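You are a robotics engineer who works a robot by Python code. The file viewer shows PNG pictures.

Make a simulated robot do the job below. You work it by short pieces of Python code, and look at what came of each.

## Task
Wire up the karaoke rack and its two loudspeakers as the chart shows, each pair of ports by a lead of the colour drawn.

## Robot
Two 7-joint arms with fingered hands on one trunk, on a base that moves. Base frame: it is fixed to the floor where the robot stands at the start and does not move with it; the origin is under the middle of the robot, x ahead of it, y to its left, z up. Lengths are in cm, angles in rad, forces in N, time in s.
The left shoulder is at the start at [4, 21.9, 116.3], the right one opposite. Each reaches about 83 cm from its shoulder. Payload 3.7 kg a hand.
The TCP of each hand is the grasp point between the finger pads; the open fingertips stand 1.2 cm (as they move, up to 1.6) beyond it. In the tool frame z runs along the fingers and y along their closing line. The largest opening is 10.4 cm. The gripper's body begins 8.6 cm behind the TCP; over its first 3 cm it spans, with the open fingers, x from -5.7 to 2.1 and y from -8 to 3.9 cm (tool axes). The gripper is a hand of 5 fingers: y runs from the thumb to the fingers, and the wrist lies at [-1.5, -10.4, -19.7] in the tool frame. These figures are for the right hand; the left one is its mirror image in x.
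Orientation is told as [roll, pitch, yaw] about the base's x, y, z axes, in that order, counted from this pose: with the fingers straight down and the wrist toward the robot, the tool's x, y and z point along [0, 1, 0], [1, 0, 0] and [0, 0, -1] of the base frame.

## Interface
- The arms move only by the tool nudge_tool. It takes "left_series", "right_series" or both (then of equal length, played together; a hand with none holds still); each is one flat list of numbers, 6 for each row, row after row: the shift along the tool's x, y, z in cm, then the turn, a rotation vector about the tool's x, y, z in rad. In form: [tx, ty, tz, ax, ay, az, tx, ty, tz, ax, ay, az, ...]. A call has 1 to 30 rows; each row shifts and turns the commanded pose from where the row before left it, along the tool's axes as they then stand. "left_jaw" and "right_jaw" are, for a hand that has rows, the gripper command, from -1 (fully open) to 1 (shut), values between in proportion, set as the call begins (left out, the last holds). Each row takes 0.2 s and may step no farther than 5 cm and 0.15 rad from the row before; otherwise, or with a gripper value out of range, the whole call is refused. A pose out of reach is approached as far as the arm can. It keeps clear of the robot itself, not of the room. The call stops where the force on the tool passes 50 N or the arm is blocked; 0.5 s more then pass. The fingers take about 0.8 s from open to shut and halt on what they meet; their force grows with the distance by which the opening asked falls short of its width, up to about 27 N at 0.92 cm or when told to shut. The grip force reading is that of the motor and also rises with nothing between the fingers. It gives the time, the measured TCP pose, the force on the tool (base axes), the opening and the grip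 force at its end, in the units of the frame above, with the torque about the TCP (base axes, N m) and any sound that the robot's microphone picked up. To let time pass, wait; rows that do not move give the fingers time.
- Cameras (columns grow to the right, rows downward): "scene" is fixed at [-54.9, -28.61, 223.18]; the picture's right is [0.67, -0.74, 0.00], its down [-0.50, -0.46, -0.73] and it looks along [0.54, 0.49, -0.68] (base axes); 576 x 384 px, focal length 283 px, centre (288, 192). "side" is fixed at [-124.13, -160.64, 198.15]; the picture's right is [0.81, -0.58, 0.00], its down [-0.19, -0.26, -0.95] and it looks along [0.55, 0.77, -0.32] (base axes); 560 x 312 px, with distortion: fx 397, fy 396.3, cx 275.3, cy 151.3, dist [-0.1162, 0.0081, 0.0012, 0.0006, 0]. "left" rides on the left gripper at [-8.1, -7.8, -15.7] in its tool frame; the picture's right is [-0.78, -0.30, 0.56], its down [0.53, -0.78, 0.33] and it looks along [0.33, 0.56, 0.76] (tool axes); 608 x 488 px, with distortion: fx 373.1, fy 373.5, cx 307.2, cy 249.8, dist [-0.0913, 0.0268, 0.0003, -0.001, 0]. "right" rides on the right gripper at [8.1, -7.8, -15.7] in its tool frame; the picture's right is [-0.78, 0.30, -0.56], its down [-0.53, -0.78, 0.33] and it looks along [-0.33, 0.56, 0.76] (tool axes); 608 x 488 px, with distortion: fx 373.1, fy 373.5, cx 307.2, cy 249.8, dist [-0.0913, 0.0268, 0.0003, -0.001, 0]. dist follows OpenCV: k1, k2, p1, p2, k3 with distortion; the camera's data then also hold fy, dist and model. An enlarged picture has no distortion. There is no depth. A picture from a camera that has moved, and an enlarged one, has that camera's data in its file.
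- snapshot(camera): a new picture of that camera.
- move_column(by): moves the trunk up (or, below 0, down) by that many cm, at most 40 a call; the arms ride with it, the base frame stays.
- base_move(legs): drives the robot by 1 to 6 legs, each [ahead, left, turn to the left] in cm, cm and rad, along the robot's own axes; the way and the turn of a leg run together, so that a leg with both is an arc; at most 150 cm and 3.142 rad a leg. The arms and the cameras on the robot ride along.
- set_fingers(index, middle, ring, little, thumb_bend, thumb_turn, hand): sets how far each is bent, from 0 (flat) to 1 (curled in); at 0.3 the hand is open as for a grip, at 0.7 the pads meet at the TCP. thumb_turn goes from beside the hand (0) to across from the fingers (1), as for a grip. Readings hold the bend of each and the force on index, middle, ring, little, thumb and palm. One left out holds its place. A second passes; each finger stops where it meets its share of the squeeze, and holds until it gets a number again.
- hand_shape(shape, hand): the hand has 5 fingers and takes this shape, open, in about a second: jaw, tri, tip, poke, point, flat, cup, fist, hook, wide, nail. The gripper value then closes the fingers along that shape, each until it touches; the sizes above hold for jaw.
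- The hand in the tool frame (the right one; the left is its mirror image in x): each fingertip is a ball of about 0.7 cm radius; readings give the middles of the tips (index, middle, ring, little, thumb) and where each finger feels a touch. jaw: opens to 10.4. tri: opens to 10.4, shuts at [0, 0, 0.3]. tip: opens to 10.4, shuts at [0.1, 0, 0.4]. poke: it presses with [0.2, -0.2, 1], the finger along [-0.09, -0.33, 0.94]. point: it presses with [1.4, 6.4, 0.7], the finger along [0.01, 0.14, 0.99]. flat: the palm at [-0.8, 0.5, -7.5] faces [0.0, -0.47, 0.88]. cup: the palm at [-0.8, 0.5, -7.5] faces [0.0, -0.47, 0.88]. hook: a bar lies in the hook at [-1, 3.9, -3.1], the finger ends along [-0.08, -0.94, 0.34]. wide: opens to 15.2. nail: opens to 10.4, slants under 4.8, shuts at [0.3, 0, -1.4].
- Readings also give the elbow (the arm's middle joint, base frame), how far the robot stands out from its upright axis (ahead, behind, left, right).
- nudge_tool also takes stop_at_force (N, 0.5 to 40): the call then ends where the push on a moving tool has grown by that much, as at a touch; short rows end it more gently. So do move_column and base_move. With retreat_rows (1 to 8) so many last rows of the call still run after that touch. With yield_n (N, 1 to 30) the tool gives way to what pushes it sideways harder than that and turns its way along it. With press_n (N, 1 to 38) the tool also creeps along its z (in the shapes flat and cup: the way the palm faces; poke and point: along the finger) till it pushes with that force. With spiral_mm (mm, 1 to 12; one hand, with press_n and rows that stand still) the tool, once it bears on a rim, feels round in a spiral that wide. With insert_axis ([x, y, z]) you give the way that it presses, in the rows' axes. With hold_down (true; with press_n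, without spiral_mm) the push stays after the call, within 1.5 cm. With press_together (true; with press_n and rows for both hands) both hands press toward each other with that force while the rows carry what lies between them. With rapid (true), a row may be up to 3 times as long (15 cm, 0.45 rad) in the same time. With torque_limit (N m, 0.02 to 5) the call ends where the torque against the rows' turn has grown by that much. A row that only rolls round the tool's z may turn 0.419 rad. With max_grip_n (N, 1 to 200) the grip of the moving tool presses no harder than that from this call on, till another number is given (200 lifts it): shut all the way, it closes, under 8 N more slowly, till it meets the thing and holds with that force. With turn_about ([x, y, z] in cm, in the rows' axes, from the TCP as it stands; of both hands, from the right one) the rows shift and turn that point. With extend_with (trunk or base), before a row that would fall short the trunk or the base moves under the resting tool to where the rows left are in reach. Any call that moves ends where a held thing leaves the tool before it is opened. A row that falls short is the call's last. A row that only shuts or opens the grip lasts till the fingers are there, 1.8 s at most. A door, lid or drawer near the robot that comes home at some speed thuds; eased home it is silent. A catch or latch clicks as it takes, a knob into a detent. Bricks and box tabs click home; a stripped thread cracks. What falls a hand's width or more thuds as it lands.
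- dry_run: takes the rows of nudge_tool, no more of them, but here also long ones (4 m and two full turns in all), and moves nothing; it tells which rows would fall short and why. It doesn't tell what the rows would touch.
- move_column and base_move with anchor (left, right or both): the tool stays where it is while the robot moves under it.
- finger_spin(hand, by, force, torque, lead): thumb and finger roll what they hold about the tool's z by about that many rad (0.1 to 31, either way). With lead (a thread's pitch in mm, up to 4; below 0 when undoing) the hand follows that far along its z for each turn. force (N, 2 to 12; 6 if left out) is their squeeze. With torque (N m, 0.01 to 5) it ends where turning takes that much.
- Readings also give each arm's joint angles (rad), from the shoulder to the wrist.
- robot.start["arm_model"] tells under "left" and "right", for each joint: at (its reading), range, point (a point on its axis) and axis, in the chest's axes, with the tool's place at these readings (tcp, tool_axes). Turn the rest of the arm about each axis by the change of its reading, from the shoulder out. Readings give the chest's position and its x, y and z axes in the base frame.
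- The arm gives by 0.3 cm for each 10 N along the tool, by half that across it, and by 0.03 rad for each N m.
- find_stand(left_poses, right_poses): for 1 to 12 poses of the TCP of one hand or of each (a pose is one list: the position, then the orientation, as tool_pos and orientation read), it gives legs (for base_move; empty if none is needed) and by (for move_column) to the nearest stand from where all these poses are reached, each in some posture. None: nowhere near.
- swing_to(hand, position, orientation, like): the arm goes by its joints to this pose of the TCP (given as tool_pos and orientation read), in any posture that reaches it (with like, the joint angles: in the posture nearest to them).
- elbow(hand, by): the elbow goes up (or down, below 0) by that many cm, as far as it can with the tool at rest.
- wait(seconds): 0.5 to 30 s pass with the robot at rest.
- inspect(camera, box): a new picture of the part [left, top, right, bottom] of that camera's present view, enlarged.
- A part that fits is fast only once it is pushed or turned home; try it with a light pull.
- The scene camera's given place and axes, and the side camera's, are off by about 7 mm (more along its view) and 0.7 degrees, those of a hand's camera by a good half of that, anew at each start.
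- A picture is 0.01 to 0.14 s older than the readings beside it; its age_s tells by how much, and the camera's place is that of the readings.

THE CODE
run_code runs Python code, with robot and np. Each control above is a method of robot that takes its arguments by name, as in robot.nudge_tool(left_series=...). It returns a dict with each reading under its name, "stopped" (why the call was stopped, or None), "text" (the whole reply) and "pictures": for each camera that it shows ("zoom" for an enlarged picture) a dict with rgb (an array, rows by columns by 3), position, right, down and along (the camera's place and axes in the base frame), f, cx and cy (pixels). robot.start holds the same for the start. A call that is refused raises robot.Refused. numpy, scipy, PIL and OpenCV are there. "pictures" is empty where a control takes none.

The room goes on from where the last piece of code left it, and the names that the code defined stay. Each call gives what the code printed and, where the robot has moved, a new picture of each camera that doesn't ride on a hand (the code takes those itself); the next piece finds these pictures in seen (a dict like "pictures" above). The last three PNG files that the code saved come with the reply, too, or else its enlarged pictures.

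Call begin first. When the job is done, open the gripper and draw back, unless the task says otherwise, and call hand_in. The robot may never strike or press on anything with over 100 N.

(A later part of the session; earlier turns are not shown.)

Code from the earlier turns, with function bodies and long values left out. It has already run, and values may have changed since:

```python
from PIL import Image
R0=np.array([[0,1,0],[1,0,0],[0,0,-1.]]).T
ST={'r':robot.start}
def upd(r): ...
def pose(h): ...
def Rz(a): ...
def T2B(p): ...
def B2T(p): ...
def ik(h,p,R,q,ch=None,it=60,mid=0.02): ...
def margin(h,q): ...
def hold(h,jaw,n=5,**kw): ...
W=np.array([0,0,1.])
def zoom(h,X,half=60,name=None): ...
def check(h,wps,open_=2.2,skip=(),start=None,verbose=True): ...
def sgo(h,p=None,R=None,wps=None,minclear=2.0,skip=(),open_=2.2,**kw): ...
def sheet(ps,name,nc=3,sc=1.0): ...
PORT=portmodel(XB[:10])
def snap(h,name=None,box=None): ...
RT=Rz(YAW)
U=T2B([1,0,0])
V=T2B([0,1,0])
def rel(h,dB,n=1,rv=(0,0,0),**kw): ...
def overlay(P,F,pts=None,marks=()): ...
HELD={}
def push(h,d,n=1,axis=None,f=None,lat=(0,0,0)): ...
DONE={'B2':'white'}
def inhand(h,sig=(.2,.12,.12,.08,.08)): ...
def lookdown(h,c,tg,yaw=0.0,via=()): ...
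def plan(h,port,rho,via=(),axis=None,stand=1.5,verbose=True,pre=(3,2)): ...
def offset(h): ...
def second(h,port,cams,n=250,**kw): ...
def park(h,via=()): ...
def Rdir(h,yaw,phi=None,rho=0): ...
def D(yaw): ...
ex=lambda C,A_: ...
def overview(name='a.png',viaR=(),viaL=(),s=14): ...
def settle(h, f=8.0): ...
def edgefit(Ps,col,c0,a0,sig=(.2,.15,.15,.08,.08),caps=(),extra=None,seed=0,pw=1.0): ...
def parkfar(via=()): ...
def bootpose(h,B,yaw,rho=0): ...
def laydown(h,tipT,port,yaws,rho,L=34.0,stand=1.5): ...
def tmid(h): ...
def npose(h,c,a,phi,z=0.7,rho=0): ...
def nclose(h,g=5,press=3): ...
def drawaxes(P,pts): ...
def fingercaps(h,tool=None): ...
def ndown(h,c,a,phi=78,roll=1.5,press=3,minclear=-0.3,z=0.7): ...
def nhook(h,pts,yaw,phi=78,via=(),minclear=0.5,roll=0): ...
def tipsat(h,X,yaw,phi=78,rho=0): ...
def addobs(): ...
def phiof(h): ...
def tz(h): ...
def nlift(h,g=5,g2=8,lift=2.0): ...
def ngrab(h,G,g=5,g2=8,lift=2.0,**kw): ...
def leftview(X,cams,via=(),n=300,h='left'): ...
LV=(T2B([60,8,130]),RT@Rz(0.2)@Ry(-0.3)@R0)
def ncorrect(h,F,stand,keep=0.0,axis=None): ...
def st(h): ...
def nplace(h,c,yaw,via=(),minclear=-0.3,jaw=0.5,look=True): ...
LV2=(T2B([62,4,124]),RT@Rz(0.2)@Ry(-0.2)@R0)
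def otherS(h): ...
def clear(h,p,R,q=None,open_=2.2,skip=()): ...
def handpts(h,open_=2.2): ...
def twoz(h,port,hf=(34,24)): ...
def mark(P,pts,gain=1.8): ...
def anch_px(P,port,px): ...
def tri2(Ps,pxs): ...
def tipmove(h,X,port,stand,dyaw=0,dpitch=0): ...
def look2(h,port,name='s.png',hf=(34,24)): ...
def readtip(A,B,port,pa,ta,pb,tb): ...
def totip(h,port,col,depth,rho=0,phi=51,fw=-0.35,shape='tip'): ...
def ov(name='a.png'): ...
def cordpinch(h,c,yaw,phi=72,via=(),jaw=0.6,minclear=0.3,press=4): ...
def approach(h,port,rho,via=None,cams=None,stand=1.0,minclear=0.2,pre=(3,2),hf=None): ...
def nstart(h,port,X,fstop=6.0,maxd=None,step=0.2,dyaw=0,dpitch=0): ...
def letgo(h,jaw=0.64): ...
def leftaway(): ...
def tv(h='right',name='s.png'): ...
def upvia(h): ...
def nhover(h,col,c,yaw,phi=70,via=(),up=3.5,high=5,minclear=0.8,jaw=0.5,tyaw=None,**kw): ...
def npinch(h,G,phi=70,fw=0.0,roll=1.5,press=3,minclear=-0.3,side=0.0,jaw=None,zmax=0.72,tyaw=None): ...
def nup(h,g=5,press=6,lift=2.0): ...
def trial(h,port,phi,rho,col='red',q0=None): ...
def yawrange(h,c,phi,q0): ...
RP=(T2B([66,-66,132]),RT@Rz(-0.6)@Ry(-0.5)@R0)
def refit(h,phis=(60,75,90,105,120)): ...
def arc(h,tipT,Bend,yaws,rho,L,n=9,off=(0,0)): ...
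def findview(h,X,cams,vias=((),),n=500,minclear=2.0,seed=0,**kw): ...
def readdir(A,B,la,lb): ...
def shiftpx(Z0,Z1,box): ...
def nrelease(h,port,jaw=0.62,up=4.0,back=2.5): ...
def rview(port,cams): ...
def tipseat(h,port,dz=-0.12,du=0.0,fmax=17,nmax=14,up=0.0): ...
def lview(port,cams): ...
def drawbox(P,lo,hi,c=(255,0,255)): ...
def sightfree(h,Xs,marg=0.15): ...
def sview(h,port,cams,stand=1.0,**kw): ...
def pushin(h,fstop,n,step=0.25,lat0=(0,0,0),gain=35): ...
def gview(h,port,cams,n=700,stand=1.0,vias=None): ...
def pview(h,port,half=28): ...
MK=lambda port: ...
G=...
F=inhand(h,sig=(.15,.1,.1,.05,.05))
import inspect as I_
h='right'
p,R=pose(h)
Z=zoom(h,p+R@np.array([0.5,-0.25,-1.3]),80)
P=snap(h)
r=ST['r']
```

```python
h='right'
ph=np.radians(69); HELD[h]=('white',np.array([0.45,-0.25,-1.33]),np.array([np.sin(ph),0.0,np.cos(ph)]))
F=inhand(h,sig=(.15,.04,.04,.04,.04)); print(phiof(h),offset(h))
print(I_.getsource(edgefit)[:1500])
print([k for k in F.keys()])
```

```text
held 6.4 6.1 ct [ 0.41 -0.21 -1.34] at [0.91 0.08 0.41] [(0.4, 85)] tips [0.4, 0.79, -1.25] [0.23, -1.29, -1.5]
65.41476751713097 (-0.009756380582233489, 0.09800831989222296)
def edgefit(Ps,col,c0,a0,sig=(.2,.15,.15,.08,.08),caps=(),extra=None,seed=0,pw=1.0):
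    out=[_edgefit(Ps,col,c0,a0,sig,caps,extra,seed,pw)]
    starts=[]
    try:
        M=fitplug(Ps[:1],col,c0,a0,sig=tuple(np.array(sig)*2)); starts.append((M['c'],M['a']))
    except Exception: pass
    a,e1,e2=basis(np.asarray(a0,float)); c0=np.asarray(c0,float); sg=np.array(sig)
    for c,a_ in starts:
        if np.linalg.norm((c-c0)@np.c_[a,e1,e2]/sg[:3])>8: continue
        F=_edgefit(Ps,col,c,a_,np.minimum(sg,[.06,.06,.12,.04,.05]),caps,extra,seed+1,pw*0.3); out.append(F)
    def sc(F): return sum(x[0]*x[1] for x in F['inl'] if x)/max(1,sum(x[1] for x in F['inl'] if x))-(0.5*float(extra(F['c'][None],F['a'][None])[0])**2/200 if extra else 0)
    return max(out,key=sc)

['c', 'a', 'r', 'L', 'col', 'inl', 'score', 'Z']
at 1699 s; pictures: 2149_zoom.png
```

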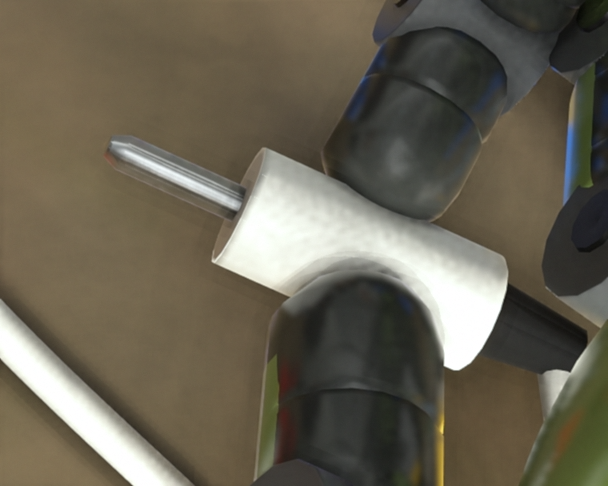

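```python
h='right'
ph=np.radians(68); HELD[h]=('white',np.array([0.43,-0.23,-1.34]),np.array([np.sin(ph),0.03,np.cos(ph)])/np.linalg.norm([np.sin(ph),0.03,np.cos(ph)]))
via=[bootpose(h,[65,-37,103],-60),bootpose(h,[67,-36,108],-35),bootpose(h,[70,-35,112],-15)]
c=check(h,via,open_=1.3,skip=('tips',))
wps,c2=plan(h,'M5',-5,via=via+[bootpose(h,[76,-35,114],0)],stand=1.0)
sgo(h,wps=via,minclear=0.3,skip=('tips',),open_=1.3,step=1.5,astep=0.07,quiet=True); upd(robot.wait(seconds=0.5)); st(h)
P=snap(h); S=robot.inspect(camera='scene',box=[230,60,420,190])['pictures']['zoom']; sheet([P,S],'s.png',nc=2)
```

```text
check right clear (4.8, 'table', 'hand', 9) margin 0.18 err 0.00 q [ 2.19  0.18 -2.14  1.7  -1.34  1.77  0.06]
check right clear (0.7, 'rack', 'hand', 2) margin 0.18 err 0.00 q [ 1.76  0.05 -2.04  0.99 -1.88  1.67 -0.57]
   6.3 6.0 [0.4, 0.79, -1.25] [0.19, -1.35, -1.61] F [-0.1 -0.3  0.1] gf 7.4 w 0.54 [0.75, 1.0, 1.0, 1.0, 0.5, 1.0]
at 1703 s; pictures: scene, side, s.png
```

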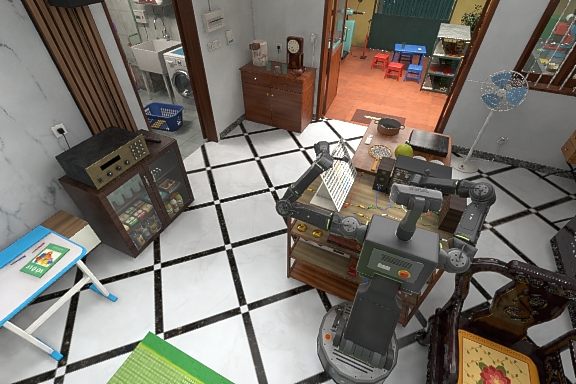

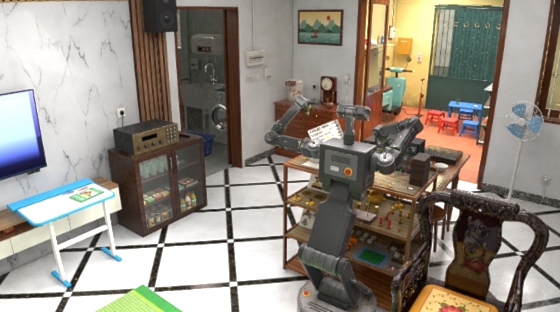

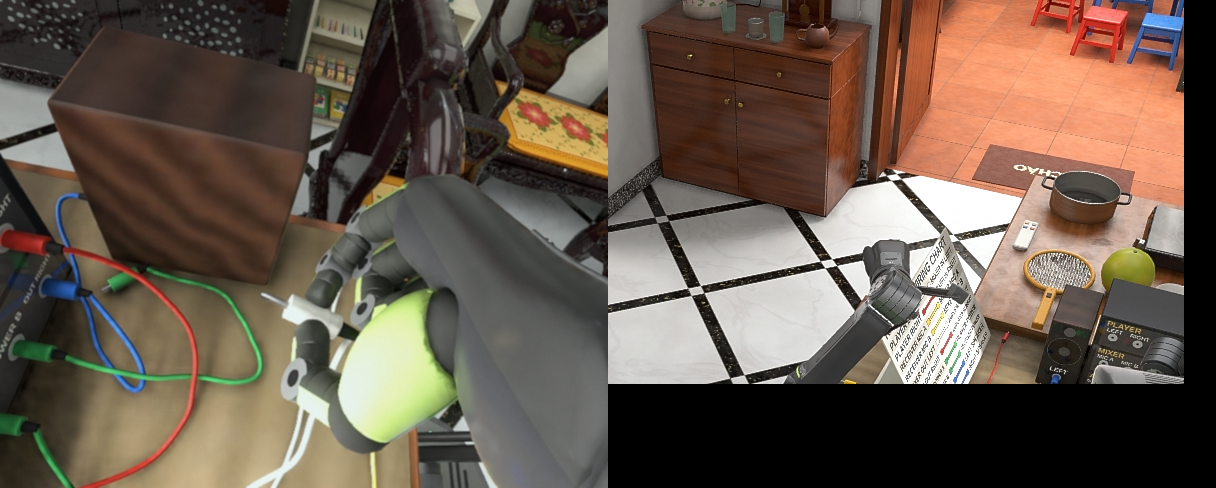

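```python
print(B2T(LV[0]),B2T(LV2[0]))
sgo('left',*LV,quiet=True); upd(robot.wait(seconds=0.5))
P=snap('left'); P2=snap('right'); sheet([P,P2],'s.png',nc=2)
```

```text
[ 60.   8. 130.] [ 62.   4. 124.]
at 1705 s; pictures: scene, side, s.png
```

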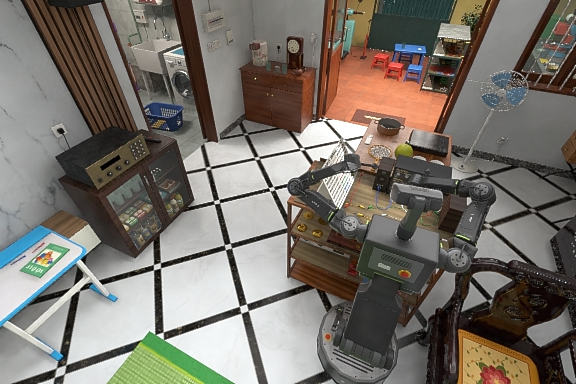

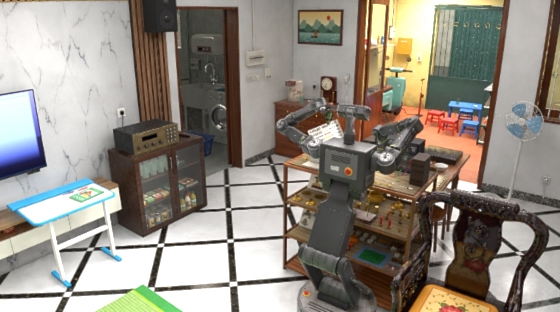

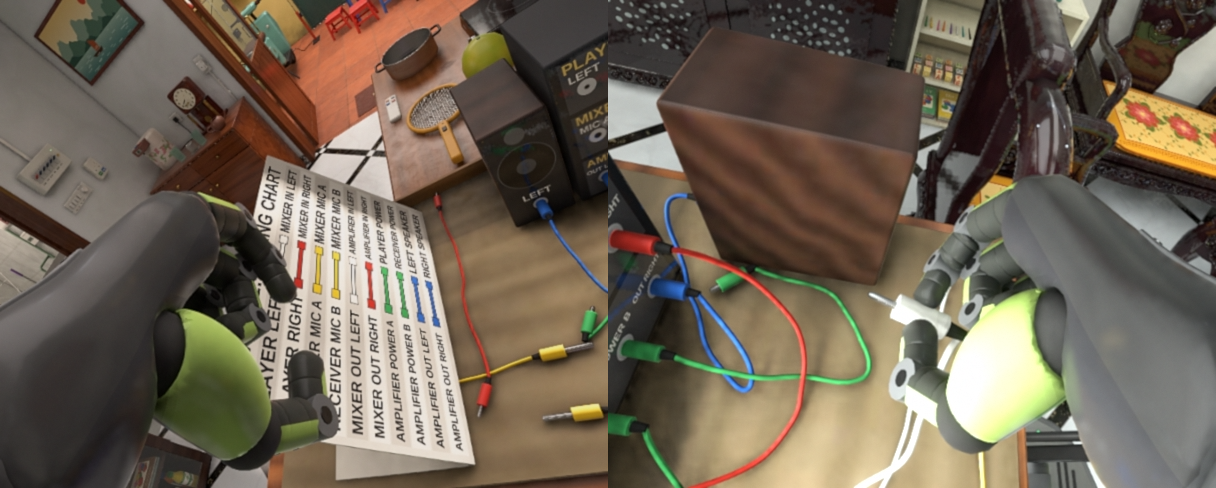

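```python
P=lookdown('left',[64,-3,130.],[72,-30,100],-0.3)
Image.fromarray(P['rgb']).resize((1216,976),Image.LANCZOS).save('s.png')
```

```text
at 1709 s; pictures: scene, side, s.png
```

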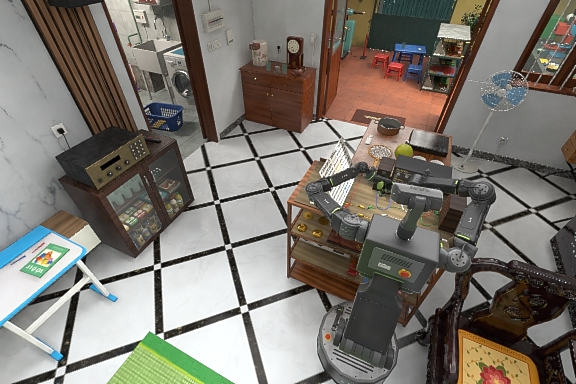

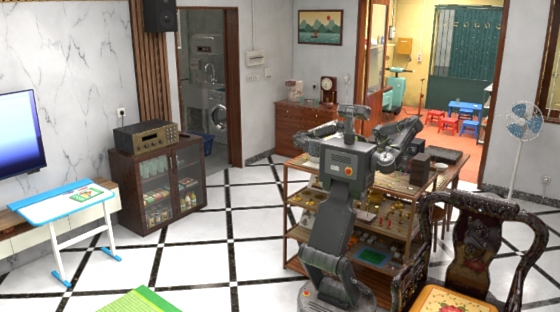

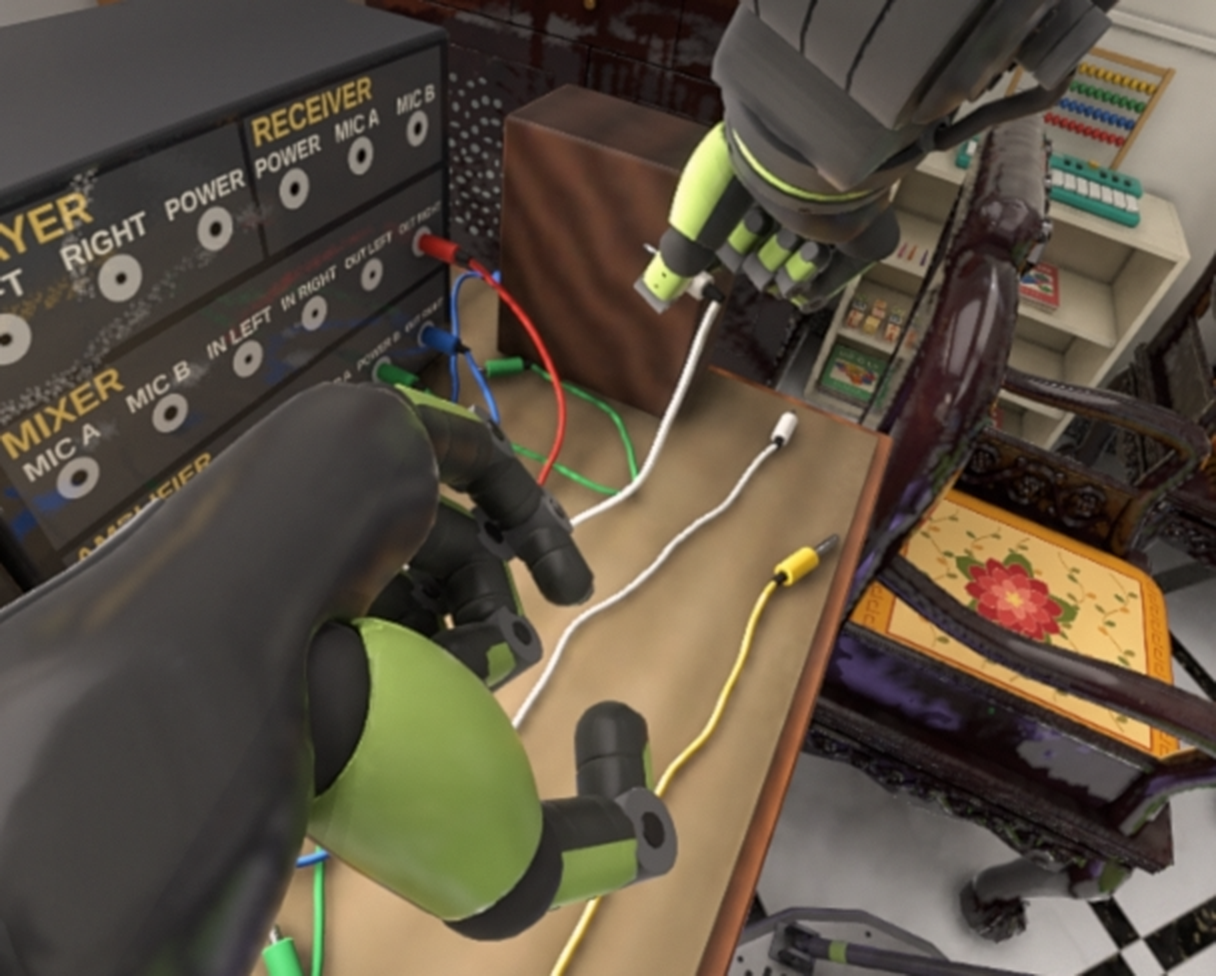

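```python
h='right'
F=inhand(h,sig=(.1,.04,.04,.04,.05)); print(phiof(h))
ph=np.radians(68); HELD[h]=('white',np.array([0.43,-0.26,-1.36]),np.array([np.sin(ph),0.03,np.cos(ph)])/np.linalg.norm([np.sin(ph),0.03,np.cos(ph)]))
sgo('left',*LV,quiet=True)
wps,c=plan(h,'M5',-5,via=[bootpose(h,[76,-35,113],0)],stand=1.1)
sgo(h,wps=wps,minclear=0.2,skip=('tips',),open_=1.3,step=1.5,astep=0.07,quiet=True); upd(robot.wait(seconds=0.5)); st(h)
ok=sview('left','M5',[[80,-8,116],[76,-8,114],[82,-6,120],[72,-8,114]],n=900)
A,B=look2(h,'M5',hf=(40,26))
```

```text
held 6.3 6.1 ct [ 0.5  -0.21 -1.31] at [0.96 0.04 0.29] [(0.42, 84)] tips [0.4, 0.79, -1.25] [0.33, -1.29, -1.52]
73.37076539645003
check right clear (0.7, 'rack', 'hand', 2) margin 0.26 err 0.00 q [ 1.76  0.05 -2.04  0.99 -1.89  1.67 -0.56]
   6.7 6.3 [0.4, 0.79, -1.25] [0.19, -1.26, -1.56] F [-0.1  0.2  0.2] gf 7.5 w 0.52 [0.75, 1.0, 1.0, 1.0, 0.5, 1.0]
  candidates 28
  cam [ 81.07  -6.35 122.78] tcp [ 79.88 -17.71 107.6 ]
None None
at 1720 s; pictures: scene, side, s.png
```

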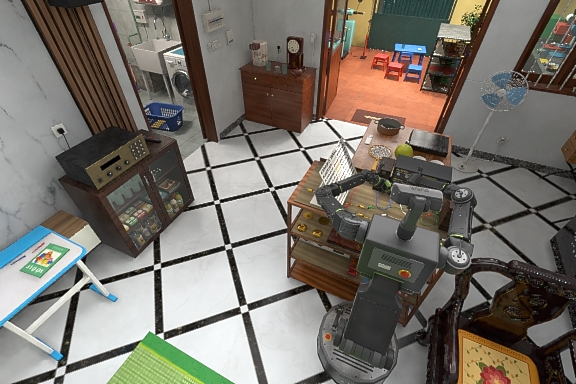

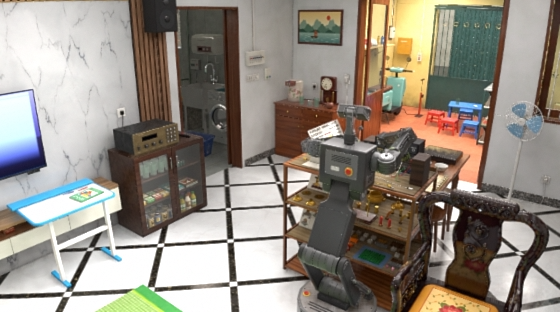

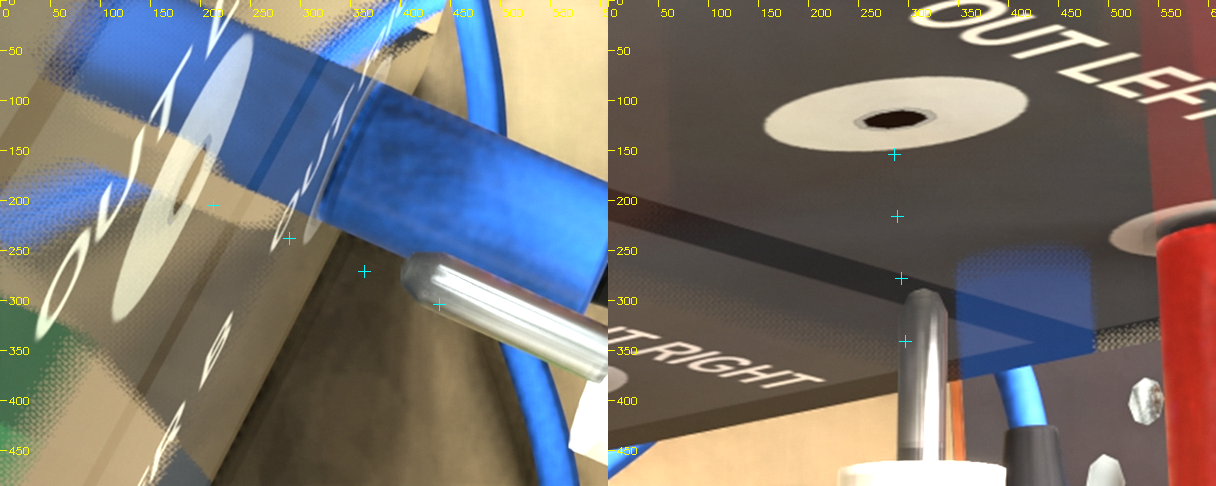

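```python
X=readtip(A,B,'M5',(192,179),(404,272),(287,119),(316,293)); y,pt=readdir(A,B,[(404,272),(600,351)],[(316,293),(315,458)])
```

```text
tip-port [-1.44  0.12  0.23] [0.02, 0.02] pinch->tip yaw 3.5 pitch 4.8
  dir yaw 6.3 pitch 7.7 (planes 29 deg apart)
at 1720 s; pictures: none, as the robot has not moved
```

```python
r=tipmove(h,X,'M5',0.45,-3.5,-3.5); st(h); A,B=look2(h,'M5',hf=(40,26))
p,R=pose(h); print(clear(h,p+U*1.85,R,np.array(ST['r']['right_joint angles']),1.3,('tips',)))
```

```text
5.8 5.4 [0.39, 0.88, -1.33] [0.27, -1.23, -1.49] F [-0.1 -0.2 -0.2] gf 7.2 w 0.49 [0.75, 1.0, 1.0, 1.0, 0.5, 1.0]
None None
(0.4, 'rack', 'hand', 9)
at 1722 s; pictures: scene, side, s.png
```

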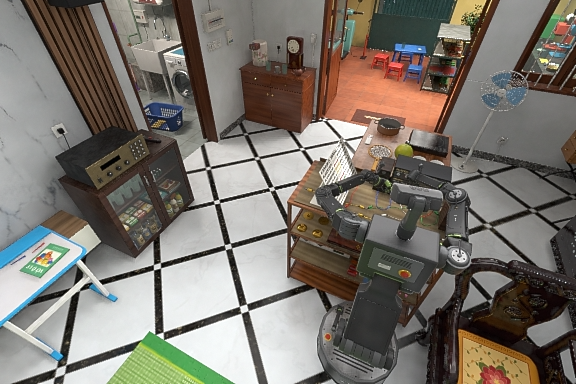

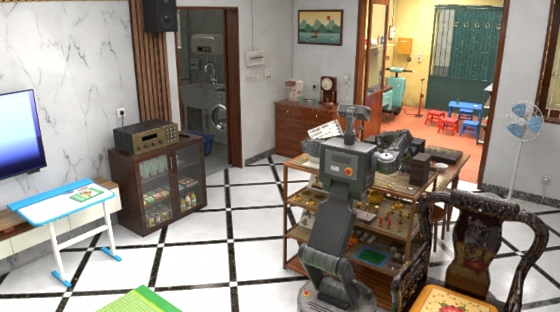

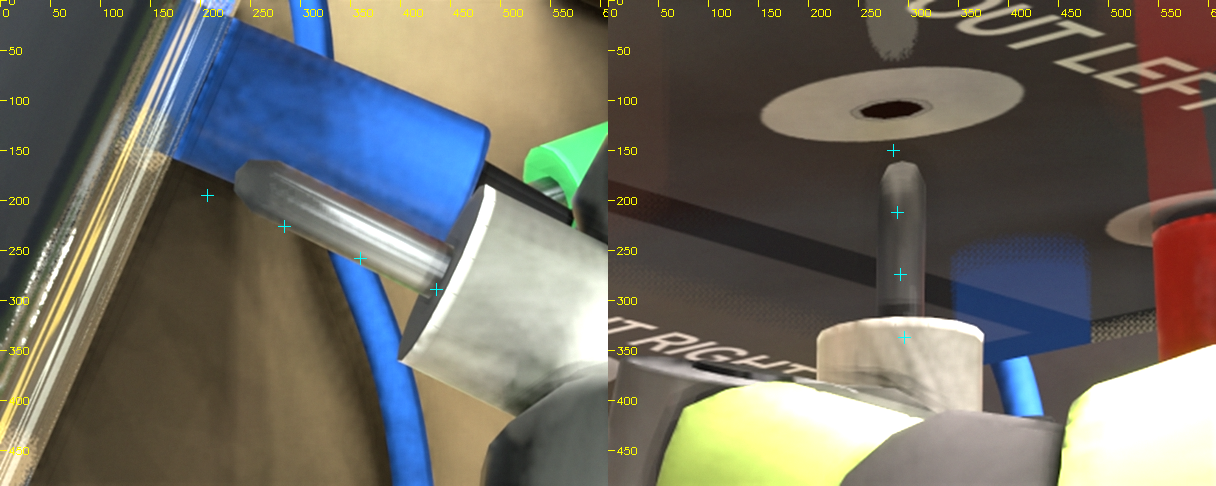

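```python
X=readtip(A,B,'M5',(186,169),(238,180),(284,110),(296,165)); y,pt=readdir(A,B,[(238,180),(440,272)],[(296,165),(292,315)])
```

```text
tip-port [-0.36 -0.12 -0.03] [0.057, 0.057] pinch->tip yaw -3.2 pitch -0.6
  dir yaw 0.9 pitch 5.6 (planes 27 deg apart)
at 1722 s; pictures: none, as the robot has not moved
```

```python
r=push(h,0.22,lat=V*0.09+W*0.01); r=pushin(h,5,4,step=0.2); A,B=look2(h,'M5',hf=(40,26))
```

```text
push 0.22  uvz [ 88.04 -35.29 103.78] F [ 0.3 -0.1  0.3] T [-0.04  0.01  0.01] fing 6.3 5.9  
  push 0.20  uvz [ 88.13 -35.36 103.71] F [ 0.1  0.  -0. ] T [-0.01  0.03 -0.01] fing 6.3 5.9  
  push 0.20  uvz [ 88.36 -35.5  103.72] F [ 0.1  0.1 -0.1] T [0.03 0.   0.03] fing 6.3 6.2  
  push 0.20  uvz [ 88.5  -35.44 103.88] F [-0.9 -0.9 -0.2] T [ 0.03 -0.02 -0.05] fing 6.9 6.4  
  push 0.20  uvz [ 88.63 -35.31 103.87] F [-2.5 -0.3  0. ] T [ 0.02 -0.01 -0.02] fing 12.9 13.1  
   12.9 13.1 [0.4, 0.81, -1.33] [0.29, -1.22, -1.47] F [-2.5 -0.3  0. ] gf 15.7 w 0.44 [0.75, 1.0, 1.0, 1.0, 0.5, 1.0]
None None
at 1727 s; pictures: scene, side, s.png
```

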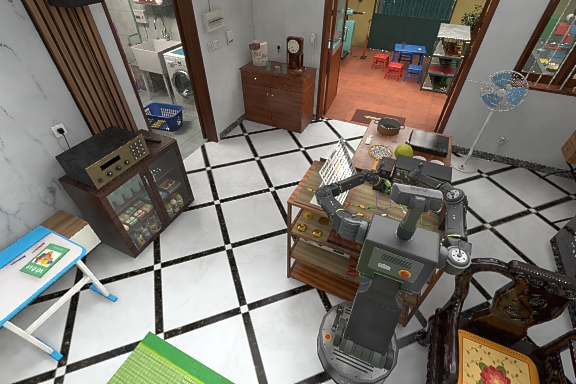

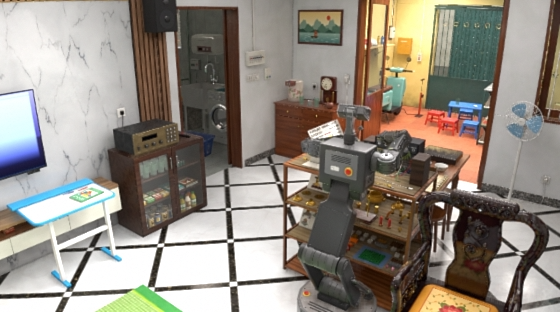

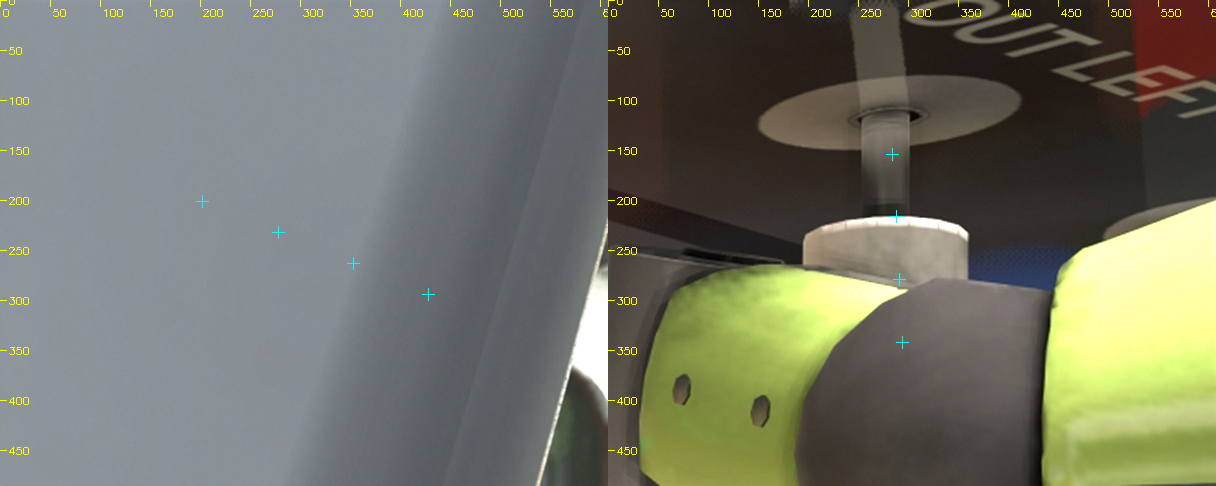

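```python
r=pushin(h,14,8,step=0.22); A,B=look2(h,'M5',hf=(40,26))
```

```text
push 0.22  uvz [ 88.7  -35.36 103.75] F [-4.1  0.2 -0.6] T [ 0.01 -0.04  0.01] fing 13.5 13.3  
  push 0.22  uvz [ 89.05 -35.32 103.86] F [-3.9 -0.1 -0.3] T [-0.   -0.04 -0.02] fing 13.7 13.5  
  push 0.22  uvz [ 89.21 -35.25 103.78] F [-6.4 -0.8  0.3] T [-0.01 -0.06  0.  ] fing 14.0 13.5  
  push 0.22  uvz [ 89.39 -35.37 103.76] F [-8.1 -0.5  0.2] T [ 0.02 -0.1   0.02] fing 14.6 14.1  
  push 0.22  uvz [ 89.63 -35.29 103.86] F [-9.  -0.2  0.5] T [ 0.01 -0.09 -0.02] fing 15.0 14.0  
  push 0.22  uvz [ 89.85 -35.38 103.91] F [-6.9 -1.3  0.2] T [-0.01 -0.08  0.01] fing 15.0 13.7 ['heard: snap'] 
   15.0 13.7 [0.36, 0.84, -1.35] [0.21, -1.23, -1.52] F [-6.9 -1.3  0.2] gf 15.9 w 0.48 [0.75, 1.0, 1.0, 1.0, 0.5, 1.0]
None None
at 1734 s; pictures: scene, side, s.png
```

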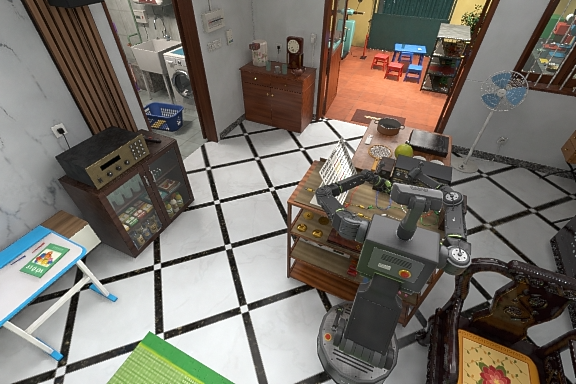

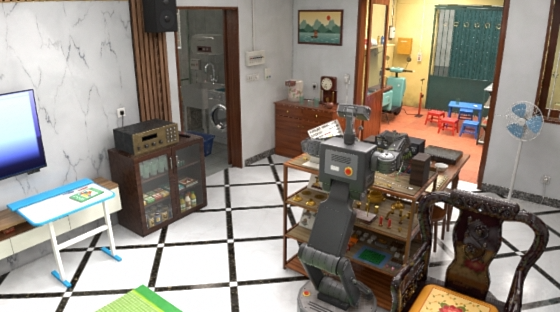

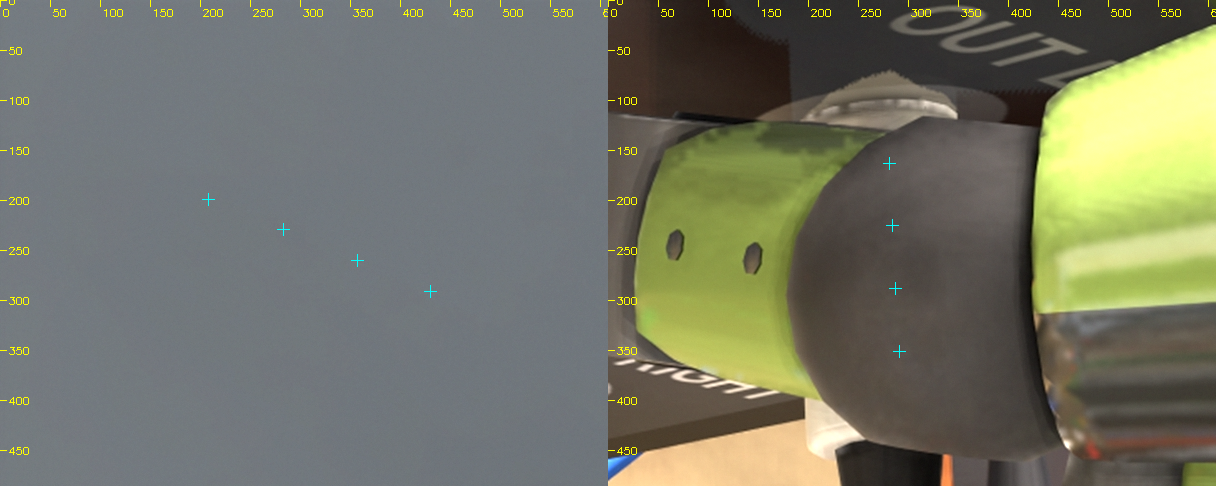

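```python
r=push(h,0.12); nrelease(h,'M5',jaw=0.68); print(DONE)
Zs=zoom('left',PORT['M5']-U*1.2,70)
pl,Rl=pose('left'); sgo('left',wps=[(pl+V*5+W*8-U*6,Rl)],quiet=True)
Pl,Pr=ov(); sheet([Zs,Pl,Pr],'s.png',nc=3)
```

```text
push 0.12  uvz [ 89.88 -35.38 103.92] F [-9.4 -1.2 -0.6] T [ 0.01 -0.1   0.04] fing 14.9 13.9  
  pull test 3.3 N 9.4
{'B2': 'white', 'SR': 'blue', 'B6': 'blue', 'B5': 'green', 'B4': 'green', 'B3': 'red', 'SL': 'blue', 'B1': 'blue', 'M6': 'red', 'M5': 'white'}
at 1751 s; pictures: scene, side, a.png, s.png
```

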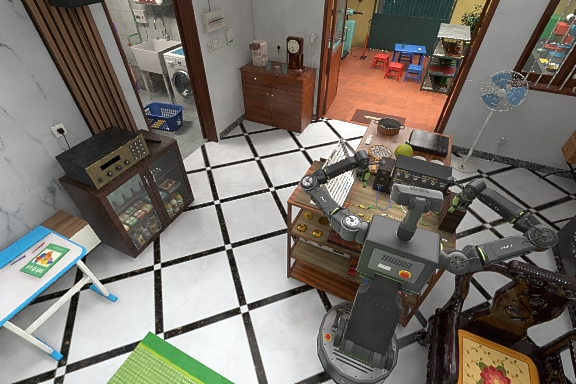

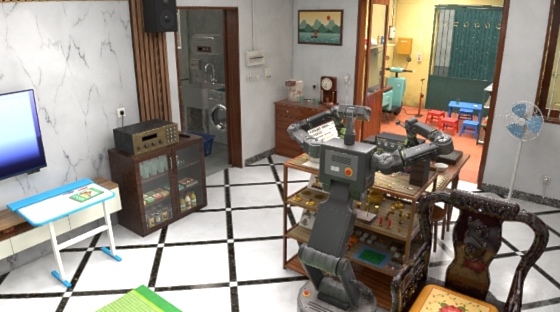

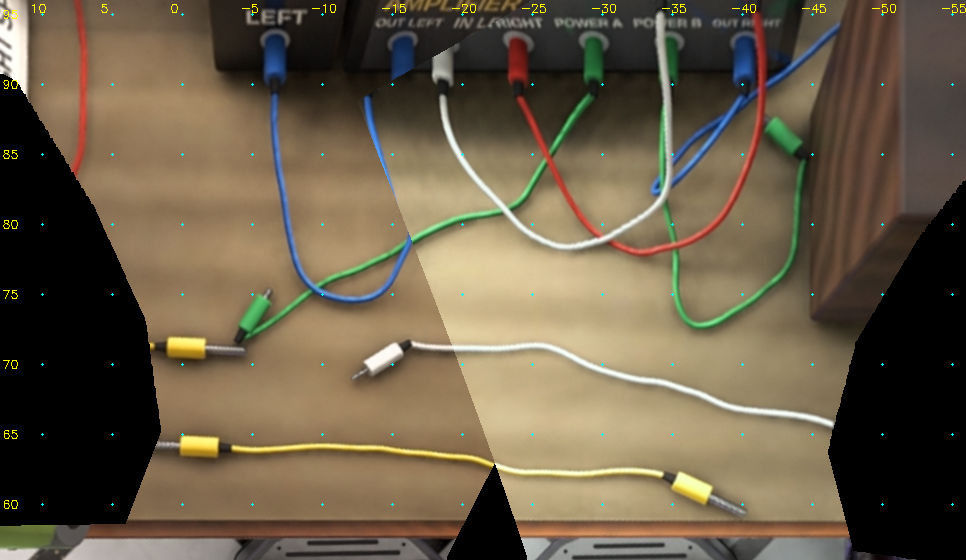

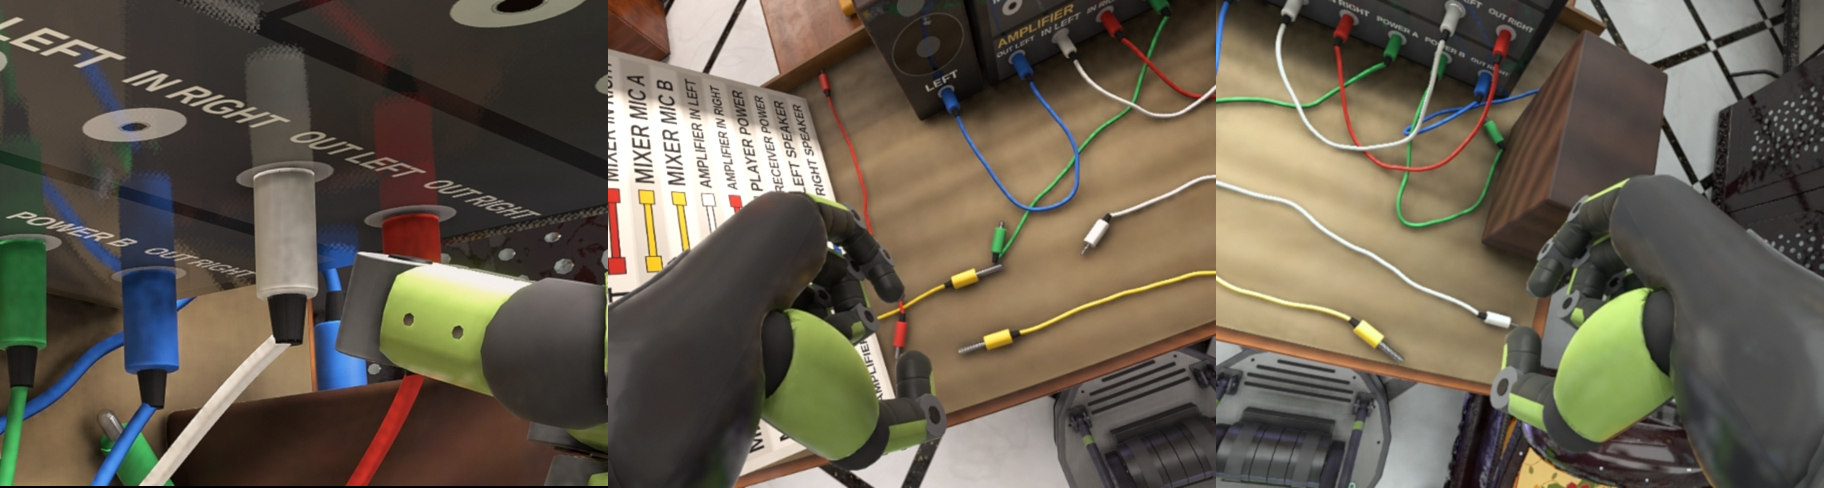

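```python
import contextlib
@contextlib.contextmanager
def shifted(dv,du=0,dz=0):
    old=ST['r']['chest position']; ST['r']['chest position']=list(np.array(old)+V*dv+U*du+W*dz)
    try: yield
    finally: ST['r']['chest position']=old
for dv in (-10,-5,0,5,10):
  with shifted(dv):
    print('dv',dv)
    for h,ports,rhos in (('right',('M3','M4','T4','T5','T6'),(-10,0,10)),('left',('M1','M2','T1','T2','T3'),(-30,-15,0,10))):
        for port in ports:
            print('  ',h,port,[ (rho,)+(lambda t:(t[0][0],t[1],t[2]))(trial(h,port,67,rho)) for rho in rhos])
```

```text
dv -10
   right M3 [(-10, 1.0, 0.02, np.float64(25.25)), (0, 1.0, 0.02, np.float64(21.79)), (10, 1.0, 0.02, np.float64(9.88))]
   right M4 [(-10, 1.0, 0.02, np.float64(18.48)), (0, 0.5, 0.02, np.float64(11.18)), (10, -0.2, 0.06, np.float64(0.0))]
   right T4 [(-10, 1.0, 0.02, np.float64(7.62)), (0, 1.0, 0.02, np.float64(8.82)), (10, 1.0, 0.02, np.float64(1.93))]
   right T5 [(-10, 1.0, 0.02, np.float64(2.6)), (0, 1.0, 0.14, np.float64(0.0)), (10, 1.0, 0.26, np.float64(0.0))]
   right T6 [(-10, 1.0, 0.19, np.float64(0.0)), (0, 0.9, 0.27, np.float64(0.0)), (10, 0.2, 0.35, np.float64(0.0))]
   left M1 [(-30, 1.0, 0.62, np.float64(0.0)), (-15, 1.0, 0.51, np.float64(0.0)), (0, 1.0, 0.39, np.float64(0.0)), (10, 1.0, 0.32, np.float64(0.0))]
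   left M2 [(-30, 1.0, 0.61, np.float64(0.0)), (-15, 1.0, 0.49, np.float64(0.0)), (0, 1.0, 0.37, np.float64(0.0)), (10, 1.0, 0.29, np.float64(0.0))]
   left T1 [(-30, 1.0, 0.54, np.float64(0.0)), (-15, 1.0, 0.44, np.float64(0.0)), (0, 1.0, 0.34, np.float64(0.0)), (10, 1.0, 0.28, np.float64(0.0))]
   left T2 [(-30, 1.0, 0.53, np.float64(0.0)), (-15, 1.0, 0.42, np.float64(0.0)), (0, 1.0, 0.31, np.float64(0.0)), (10, 1.0, 0.24, np.float64(0.0))]
   left T3 [(-30, 1.0, 0.52, np.float64(0.0)), (-15, 1.0, 0.4, np.float64(0.0)), (0, 1.0, 0.28, np.float64(0.0)), (10, 1.0, 0.21, np.float64(0.0))]
dv -5
   right M3 [(-10, 1.0, 0.02, np.float64(18.47)), (0, 1.0, 0.02, np.float64(11.14)), (10, 1.0, 0.06, np.float64(0.0))]
   right M4 [(-10, 1.0, 0.02, np.float64(1.67)), (0, 0.5, 0.16, np.float64(0.0)), (10, -0.2, 0.29, np.float64(0.0))]
   right T4 [(-10, 1.0, 0.02, np.float64(2.56)), (0, 1.0, 0.14, np.float64(0.0)), (10, 1.0, 0.26, np.float64(0.0))]
   right T5 [(-10, 1.0, 0.19, np.float64(0.0)), (0, 1.0, 0.27, np.float64(0.0)), (10, 1.0, 0.35, np.float64(0.0))]
   right T6 [(-10, 1.0, 0.23, np.float64(0.0)), (0, 0.9, 0.3, np.float64(0.0)), (10, 0.2, 0.37, np.float64(0.0))]
   left M1 [(-30, 1.0, 0.61, np.float64(0.0)), (-15, 1.0, 0.49, np.float64(0.0)), (0, 1.0, 0.37, np.float64(0.0)), (10, 1.0, 0.29, np.float64(0.0))]
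   left M2 [(-30, 1.0, 0.6, np.float64(0.0)), (-15, 1.0, 0.47, np.float64(0.0)), (0, 1.0, 0.32, np.float64(0.0)), (10, 1.0, 0.22, np.float64(0.0))]
   left T1 [(-30, 1.0, 0.53, np.float64(0.0)), (-15, 1.0, 0.42, np.float64(0.0)), (0, 1.0, 0.31, np.float64(0.0)), (10, 1.0, 0.24, np.float64(0.0))]
   left T2 [(-30, 1.0, 0.52, np.float64(0.0)), (-15, 1.0, 0.4, np.float64(0.0)), (0, 1.0, 0.28, np.float64(0.0)), (10, 1.0, 0.21, np.float64(0.0))]
   left T3 [(-30, 1.0, 0.47, np.float64(0.0)), (-15, 1.0, 0.3, np.float64(0.0)), (0, 1.0, 0.12, np.float64(0.0)), (10, 1.0, 0.02, np.float64(4.02))]
dv 0
   right M3 [(-10, 1.0, 0.02, np.float64(1.62)), (0, 1.0, 0.16, np.float64(0.0)), (10, 1.0, 0.29, np.float64(0.0))]
   right M4 [(-10, 1.0, 0.24, np.float64(0.0)), (0, 0.5, 0.32, np.float64(0.0)), (10, -0.2, 0.41, np.float64(0.0))]
   right T4 [(-10, 1.0, 0.19, np.float64(0.0)), (0, 1.0, 0.27, np.float64(0.0)), (10, 1.0, 0.35, np.float64(0.0))]
   right T5 [(-10, 1.0, 0.23, np.float64(0.0)), (0, 1.0, 0.3, np.float64(0.0)), (10, 1.0, 0.37, np.float64(0.0))]
   right T6 [(-10, 1.0, 0.26, np.float64(0.0)), (0, 0.9, 0.33, np.float64(0.0)), (10, 0.2, 0.39, np.float64(0.0))]
   left M1 [(-30, 1.0, 0.6, np.float64(0.0)), (-15, 1.0, 0.47, np.float64(0.0)), (0, 1.0, 0.32, np.float64(0.0)), (10, 1.0, 0.22, np.float64(0.0))]
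   left M2 [(-30, 1.0, 0.49, np.float64(0.0)), (-15, 1.0, 0.32, np.float64(0.0)), (0, 1.0, 0.14, np.float64(0.0)), (10, 1.0, 0.02, np.float64(3.29))]
   left T1 [(-30, 1.0, 0.52, np.float64(0.0)), (-15, 1.0, 0.4, np.float64(0.0)), (0, 1.0, 0.28, np.float64(0.0)), (10, 1.0, 0.21, np.float64(0.0))]
   left T2 [(-30, 1.0, 0.47, np.float64(0.0)), (-15, 1.0, 0.3, np.float64(0.0)), (0, 1.0, 0.12, np.float64(0.0)), (10, 1.0, 0.02, np.float64(4.06))]
   left T3 [(-30, 1.0, 0.3, np.float64(0.0)), (-15, 1.0, 0.08, np.float64(0.0)), (0, 1.0, 0.02, np.float64(11.52)), (10, 1.0, 0.02, np.float64(19.17))]
dv 5
   right M3 [(-10, 1.0, 0.24, np.float64(0.0)), (0, 1.0, 0.32, np.float64(0.0)), (10, 1.0, 0.41, np.float64(0.0))]
   right M4 [(-10, 1.0, 0.27, np.float64(0.0)), (0, 0.5, 0.35, np.float64(0.0)), (10, -0.2, 0.43, np.float64(0.0))]
   right T4 [(-10, 1.0, 0.23, np.float64(0.0)), (0, 1.0, 0.3, np.float64(0.0)), (10, 1.0, 0.37, np.float64(0.0))]
   right T5 [(-10, 1.0, 0.26, np.float64(0.0)), (0, 1.0, 0.33, np.float64(0.0)), (10, 1.0, 0.39, np.float64(0.0))]
   right T6 [(-10, 1.0, 0.29, np.float64(0.0)), (0, 0.9, 0.35, np.float64(0.0)), (10, 0.2, 0.41, np.float64(0.0))]
   left M1 [(-30, 1.0, 0.49, np.float64(0.0)), (-15, 1.0, 0.32, np.float64(0.0)), (0, 1.0, 0.14, np.float64(0.0)), (10, 1.0, 0.02, np.float64(3.33))]
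   left M2 [(-30, 1.0, 0.33, np.float64(0.0)), (-15, 1.0, 0.13, np.float64(0.0)), (0, 1.0, 0.02, np.float64(12.17)), (10, 1.0, 0.02, np.float64(19.28))]
   left T1 [(-30, 1.0, 0.47, np.float64(0.0)), (-15, 1.0, 0.3, np.float64(0.0)), (0, 1.0, 0.12, np.float64(0.0)), (10, 1.0, 0.02, np.float64(4.09))]
   left T2 [(-30, 1.0, 0.3, np.float64(0.0)), (-15, 1.0, 0.08, np.float64(0.0)), (0, 1.0, 0.02, np.float64(13.97)), (10, 1.0, 0.02, np.float64(19.19))]
   left T3 [(-30, 1.0, 0.07, np.float64(0.0)), (-15, 1.0, 0.02, np.float64(9.71)), (0, 1.0, 0.02, np.float64(11.55)), (10, 1.0, 0.02, np.float64(24.29))]
dv 10
   right M3 [(-10, 1.0, 0.27, np.float64(0.0)), (0, 1.0, 0.35, np.float64(0.0)), (10, 1.0, 0.43, np.float64(0.0))]
   right M4 [(-10, 1.0, 0.3, np.float64(0.0)), (0, 0.5, 0.38, np.float64(0.0)), (10, -0.2, 0.45, np.float64(0.0))]
   right T4 [(-10, 1.0, 0.26, np.float64(0.0)), (0, 1.0, 0.33, np.float64(0.0)), (10, 1.0, 0.39, np.float64(0.0))]
   right T5 [(-10, 1.0, 0.29, np.float64(0.0)), (0, 1.0, 0.35, np.float64(0.0)), (10, 1.0, 0.41, np.float64(0.0))]
   right T6 [(-10, 1.0, 0.31, np.float64(0.0)), (0, 0.9, 0.37, np.float64(0.0)), (10, 0.2, 0.42, np.float64(0.0))]
   left M1 [(-30, 1.0, 0.33, np.float64(0.0)), (-15, 1.0, 0.12, np.float64(0.0)), (0, 1.0, 0.02, np.float64(12.19)), (10, 1.0, 0.02, np.float64(19.3))]
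   left M2 [(-30, 1.0, 0.12, np.float64(0.0)), (-15, 1.0, 0.02, np.float64(14.92)), (0, 1.0, 0.02, np.float64(23.27)), (10, 1.0, 0.02, np.float64(26.78))]
   left T1 [(-30, 1.0, 0.3, np.float64(0.0)), (-15, 1.0, 0.08, np.float64(0.0)), (0, 1.0, 0.02, np.float64(10.55)), (10, 1.0, 0.02, np.float64(19.21))]
   left T2 [(-30, 1.0, 0.07, np.float64(0.0)), (-15, 1.0, 0.02, np.float64(9.69)), (0, 1.0, 0.02, np.float64(11.56)), (10, 1.0, 0.02, np.float64(24.3))]
   left T3 [(-30, 1.0, 0.02, np.float64(8.3)), (-15, 1.0, 0.02, np.float64(10.08)), (0, 1.0, 0.03, np.float64(18.19)), (10, 1.0, 0.02, np.float64(32.54))]
at 1751 s; pictures: none, as the robot has not moved
```

```python
def pickok(h,c,yaw,phi=67,q0=None):
    pg,Rg=npose(h,T2B([c[0],c[1],95.3]),D(yaw)*np.sign(phi),abs(phi))
    q,e,a=ik(h,pg,Rg,np.array(ST['r'][h+'_joint angles']) if q0 is None else q0,it=80,mid=0.05)
    cl=clear(h,pg,Rg,q,1.8,('tips','other','table')); return round(float(margin(h,q)),2) if e+a*20<0.3 else -1, cl[0]
for u in (64,70):
  for v in (-25,-30,-35,-40,-45):
    print('left',u,v,[(y,)+pickok('left',(u,v),y) for y in (-140,-120,-100,-80,-50,0)])
for u in (64,70):
  for v in (5,0,-5,-10,-15):
    print('right',u,v,[(y,)+pickok('right',(u,v),y) for y in (150,130,110,90,60,30)])
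```

```text
left 64 -25 [(-140, 0.4, 3.7), (-120, 0.45, 3.3), (-100, 0.29, 3.2), (-80, 0.26, 8.8), (-50, 0.41, 17.3), (0, 0.14, 11.5)]
left 64 -30 [(-140, 0.55, 6.3), (-120, 0.52, 4.4), (-100, 0.29, 6.4), (-80, 0.34, 15.2), (-50, 0.27, 14.4), (0, 0.02, 7.6)]
left 64 -35 [(-140, 0.65, 7.4), (-120, 0.52, 8.1), (-100, 0.33, 9.3), (-80, 0.41, 10.8), (-50, 0.15, 12.4), (0, -1, 5.4)]
left 64 -40 [(-140, 0.54, 4.6), (-120, 0.52, 4.3), (-100, 0.37, 5.1), (-80, 0.26, 6.5), (-50, 0.03, 8.5), (0, -1, 3.5)]
left 64 -45 [(-140, 0.39, 1.5), (-120, 0.38, 3.5), (-100, 0.27, 3.1), (-80, 0.12, 3.5), (-50, -1, 5.4), (0, -1, 1.0)]
left 70 -25 [(-140, 0.12, 3.6), (-120, 0.67, 3.9), (-100, 0.41, 3.6), (-80, 0.31, 7.6), (-50, 0.49, 13.5), (0, 0.17, 9.6)]
left 70 -30 [(-140, 0.22, 6.2), (-120, 0.73, 6.3), (-100, 0.4, 6.8), (-80, 0.37, 12.2), (-50, 0.34, 9.5), (0, 0.04, 4.6)]
left 70 -35 [(-140, 0.3, 5.5), (-120, 0.67, 6.9), (-100, 0.42, 8.4), (-80, 0.43, 9.3), (-50, 0.21, 6.8), (0, -1, -0.1)]
left 70 -40 [(-140, 0.34, 0.5), (-120, 0.51, 1.9), (-100, 0.45, 3.4), (-80, 0.3, 4.3), (-50, 0.07, 4.9), (0, -1, -0.7)]
left 70 -45 [(-140, 0.33, -2.1), (-120, 0.35, -2.5), (-100, 0.29, -1.6), (-80, 0.15, -0.4), (-50, -1, 0.7), (0, -1, -0.7)]
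right 64 5 [(150, 0.22, 3.0), (130, 0.24, 3.9), (110, 0.18, 4.8), (90, 0.05, 5.7), (60, -1, 4.0), (30, -1, 2.6)]
right 64 0 [(150, 0.3, 7.4), (130, 0.4, 7.8), (110, 0.34, 8.6), (90, 0.2, 10.6), (60, -1, 8.9), (30, -1, 7.4)]
right 64 -5 [(150, 0.31, 7.1), (130, 0.56, 7.6), (110, 0.4, 7.5), (90, 0.34, 10.0), (60, 0.1, 13.9), (30, -1, 12.4)]
right 64 -10 [(150, 0.27, 6.3), (130, 0.69, 6.1), (110, 0.37, 6.4), (90, 0.35, 9.0), (60, 0.22, 14.2), (30, 0.02, 17.3)]
right 64 -15 [(150, 0.2, 3.4), (130, 0.58, 4.0), (110, 0.36, 1.8), (90, 0.29, 8.8), (60, 0.35, 13.3), (30, 0.14, 16.6)]
right 70 5 [(150, -1, 3.0), (130, 0.2, 3.9), (110, 0.17, 4.8), (90, 0.07, 5.7), (60, -1, 4.0), (30, -1, 2.6)]
right 70 0 [(150, -1, 7.4), (130, 0.37, 8.3), (110, 0.34, 8.6), (90, 0.23, 10.6), (60, -1, 8.9), (30, -1, 7.4)]
right 70 -5 [(150, -1, 6.9), (130, 0.52, 7.1), (110, 0.5, 7.6), (90, 0.38, 9.0), (60, 0.15, 13.3), (30, -1, 12.4)]
right 70 -10 [(150, -1, 5.0), (130, 0.68, 6.0), (110, 0.5, 7.3), (90, 0.39, 8.4), (60, 0.28, 12.2), (30, 0.07, 15.0)]
right 70 -15 [(150, -1, 2.1), (130, 0.71, 5.1), (110, 0.5, 3.6), (90, 0.34, 8.1), (60, 0.43, 11.5), (30, 0.2, 14.5)]
at 1751 s; pictures: none, as the robot has not moved
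```

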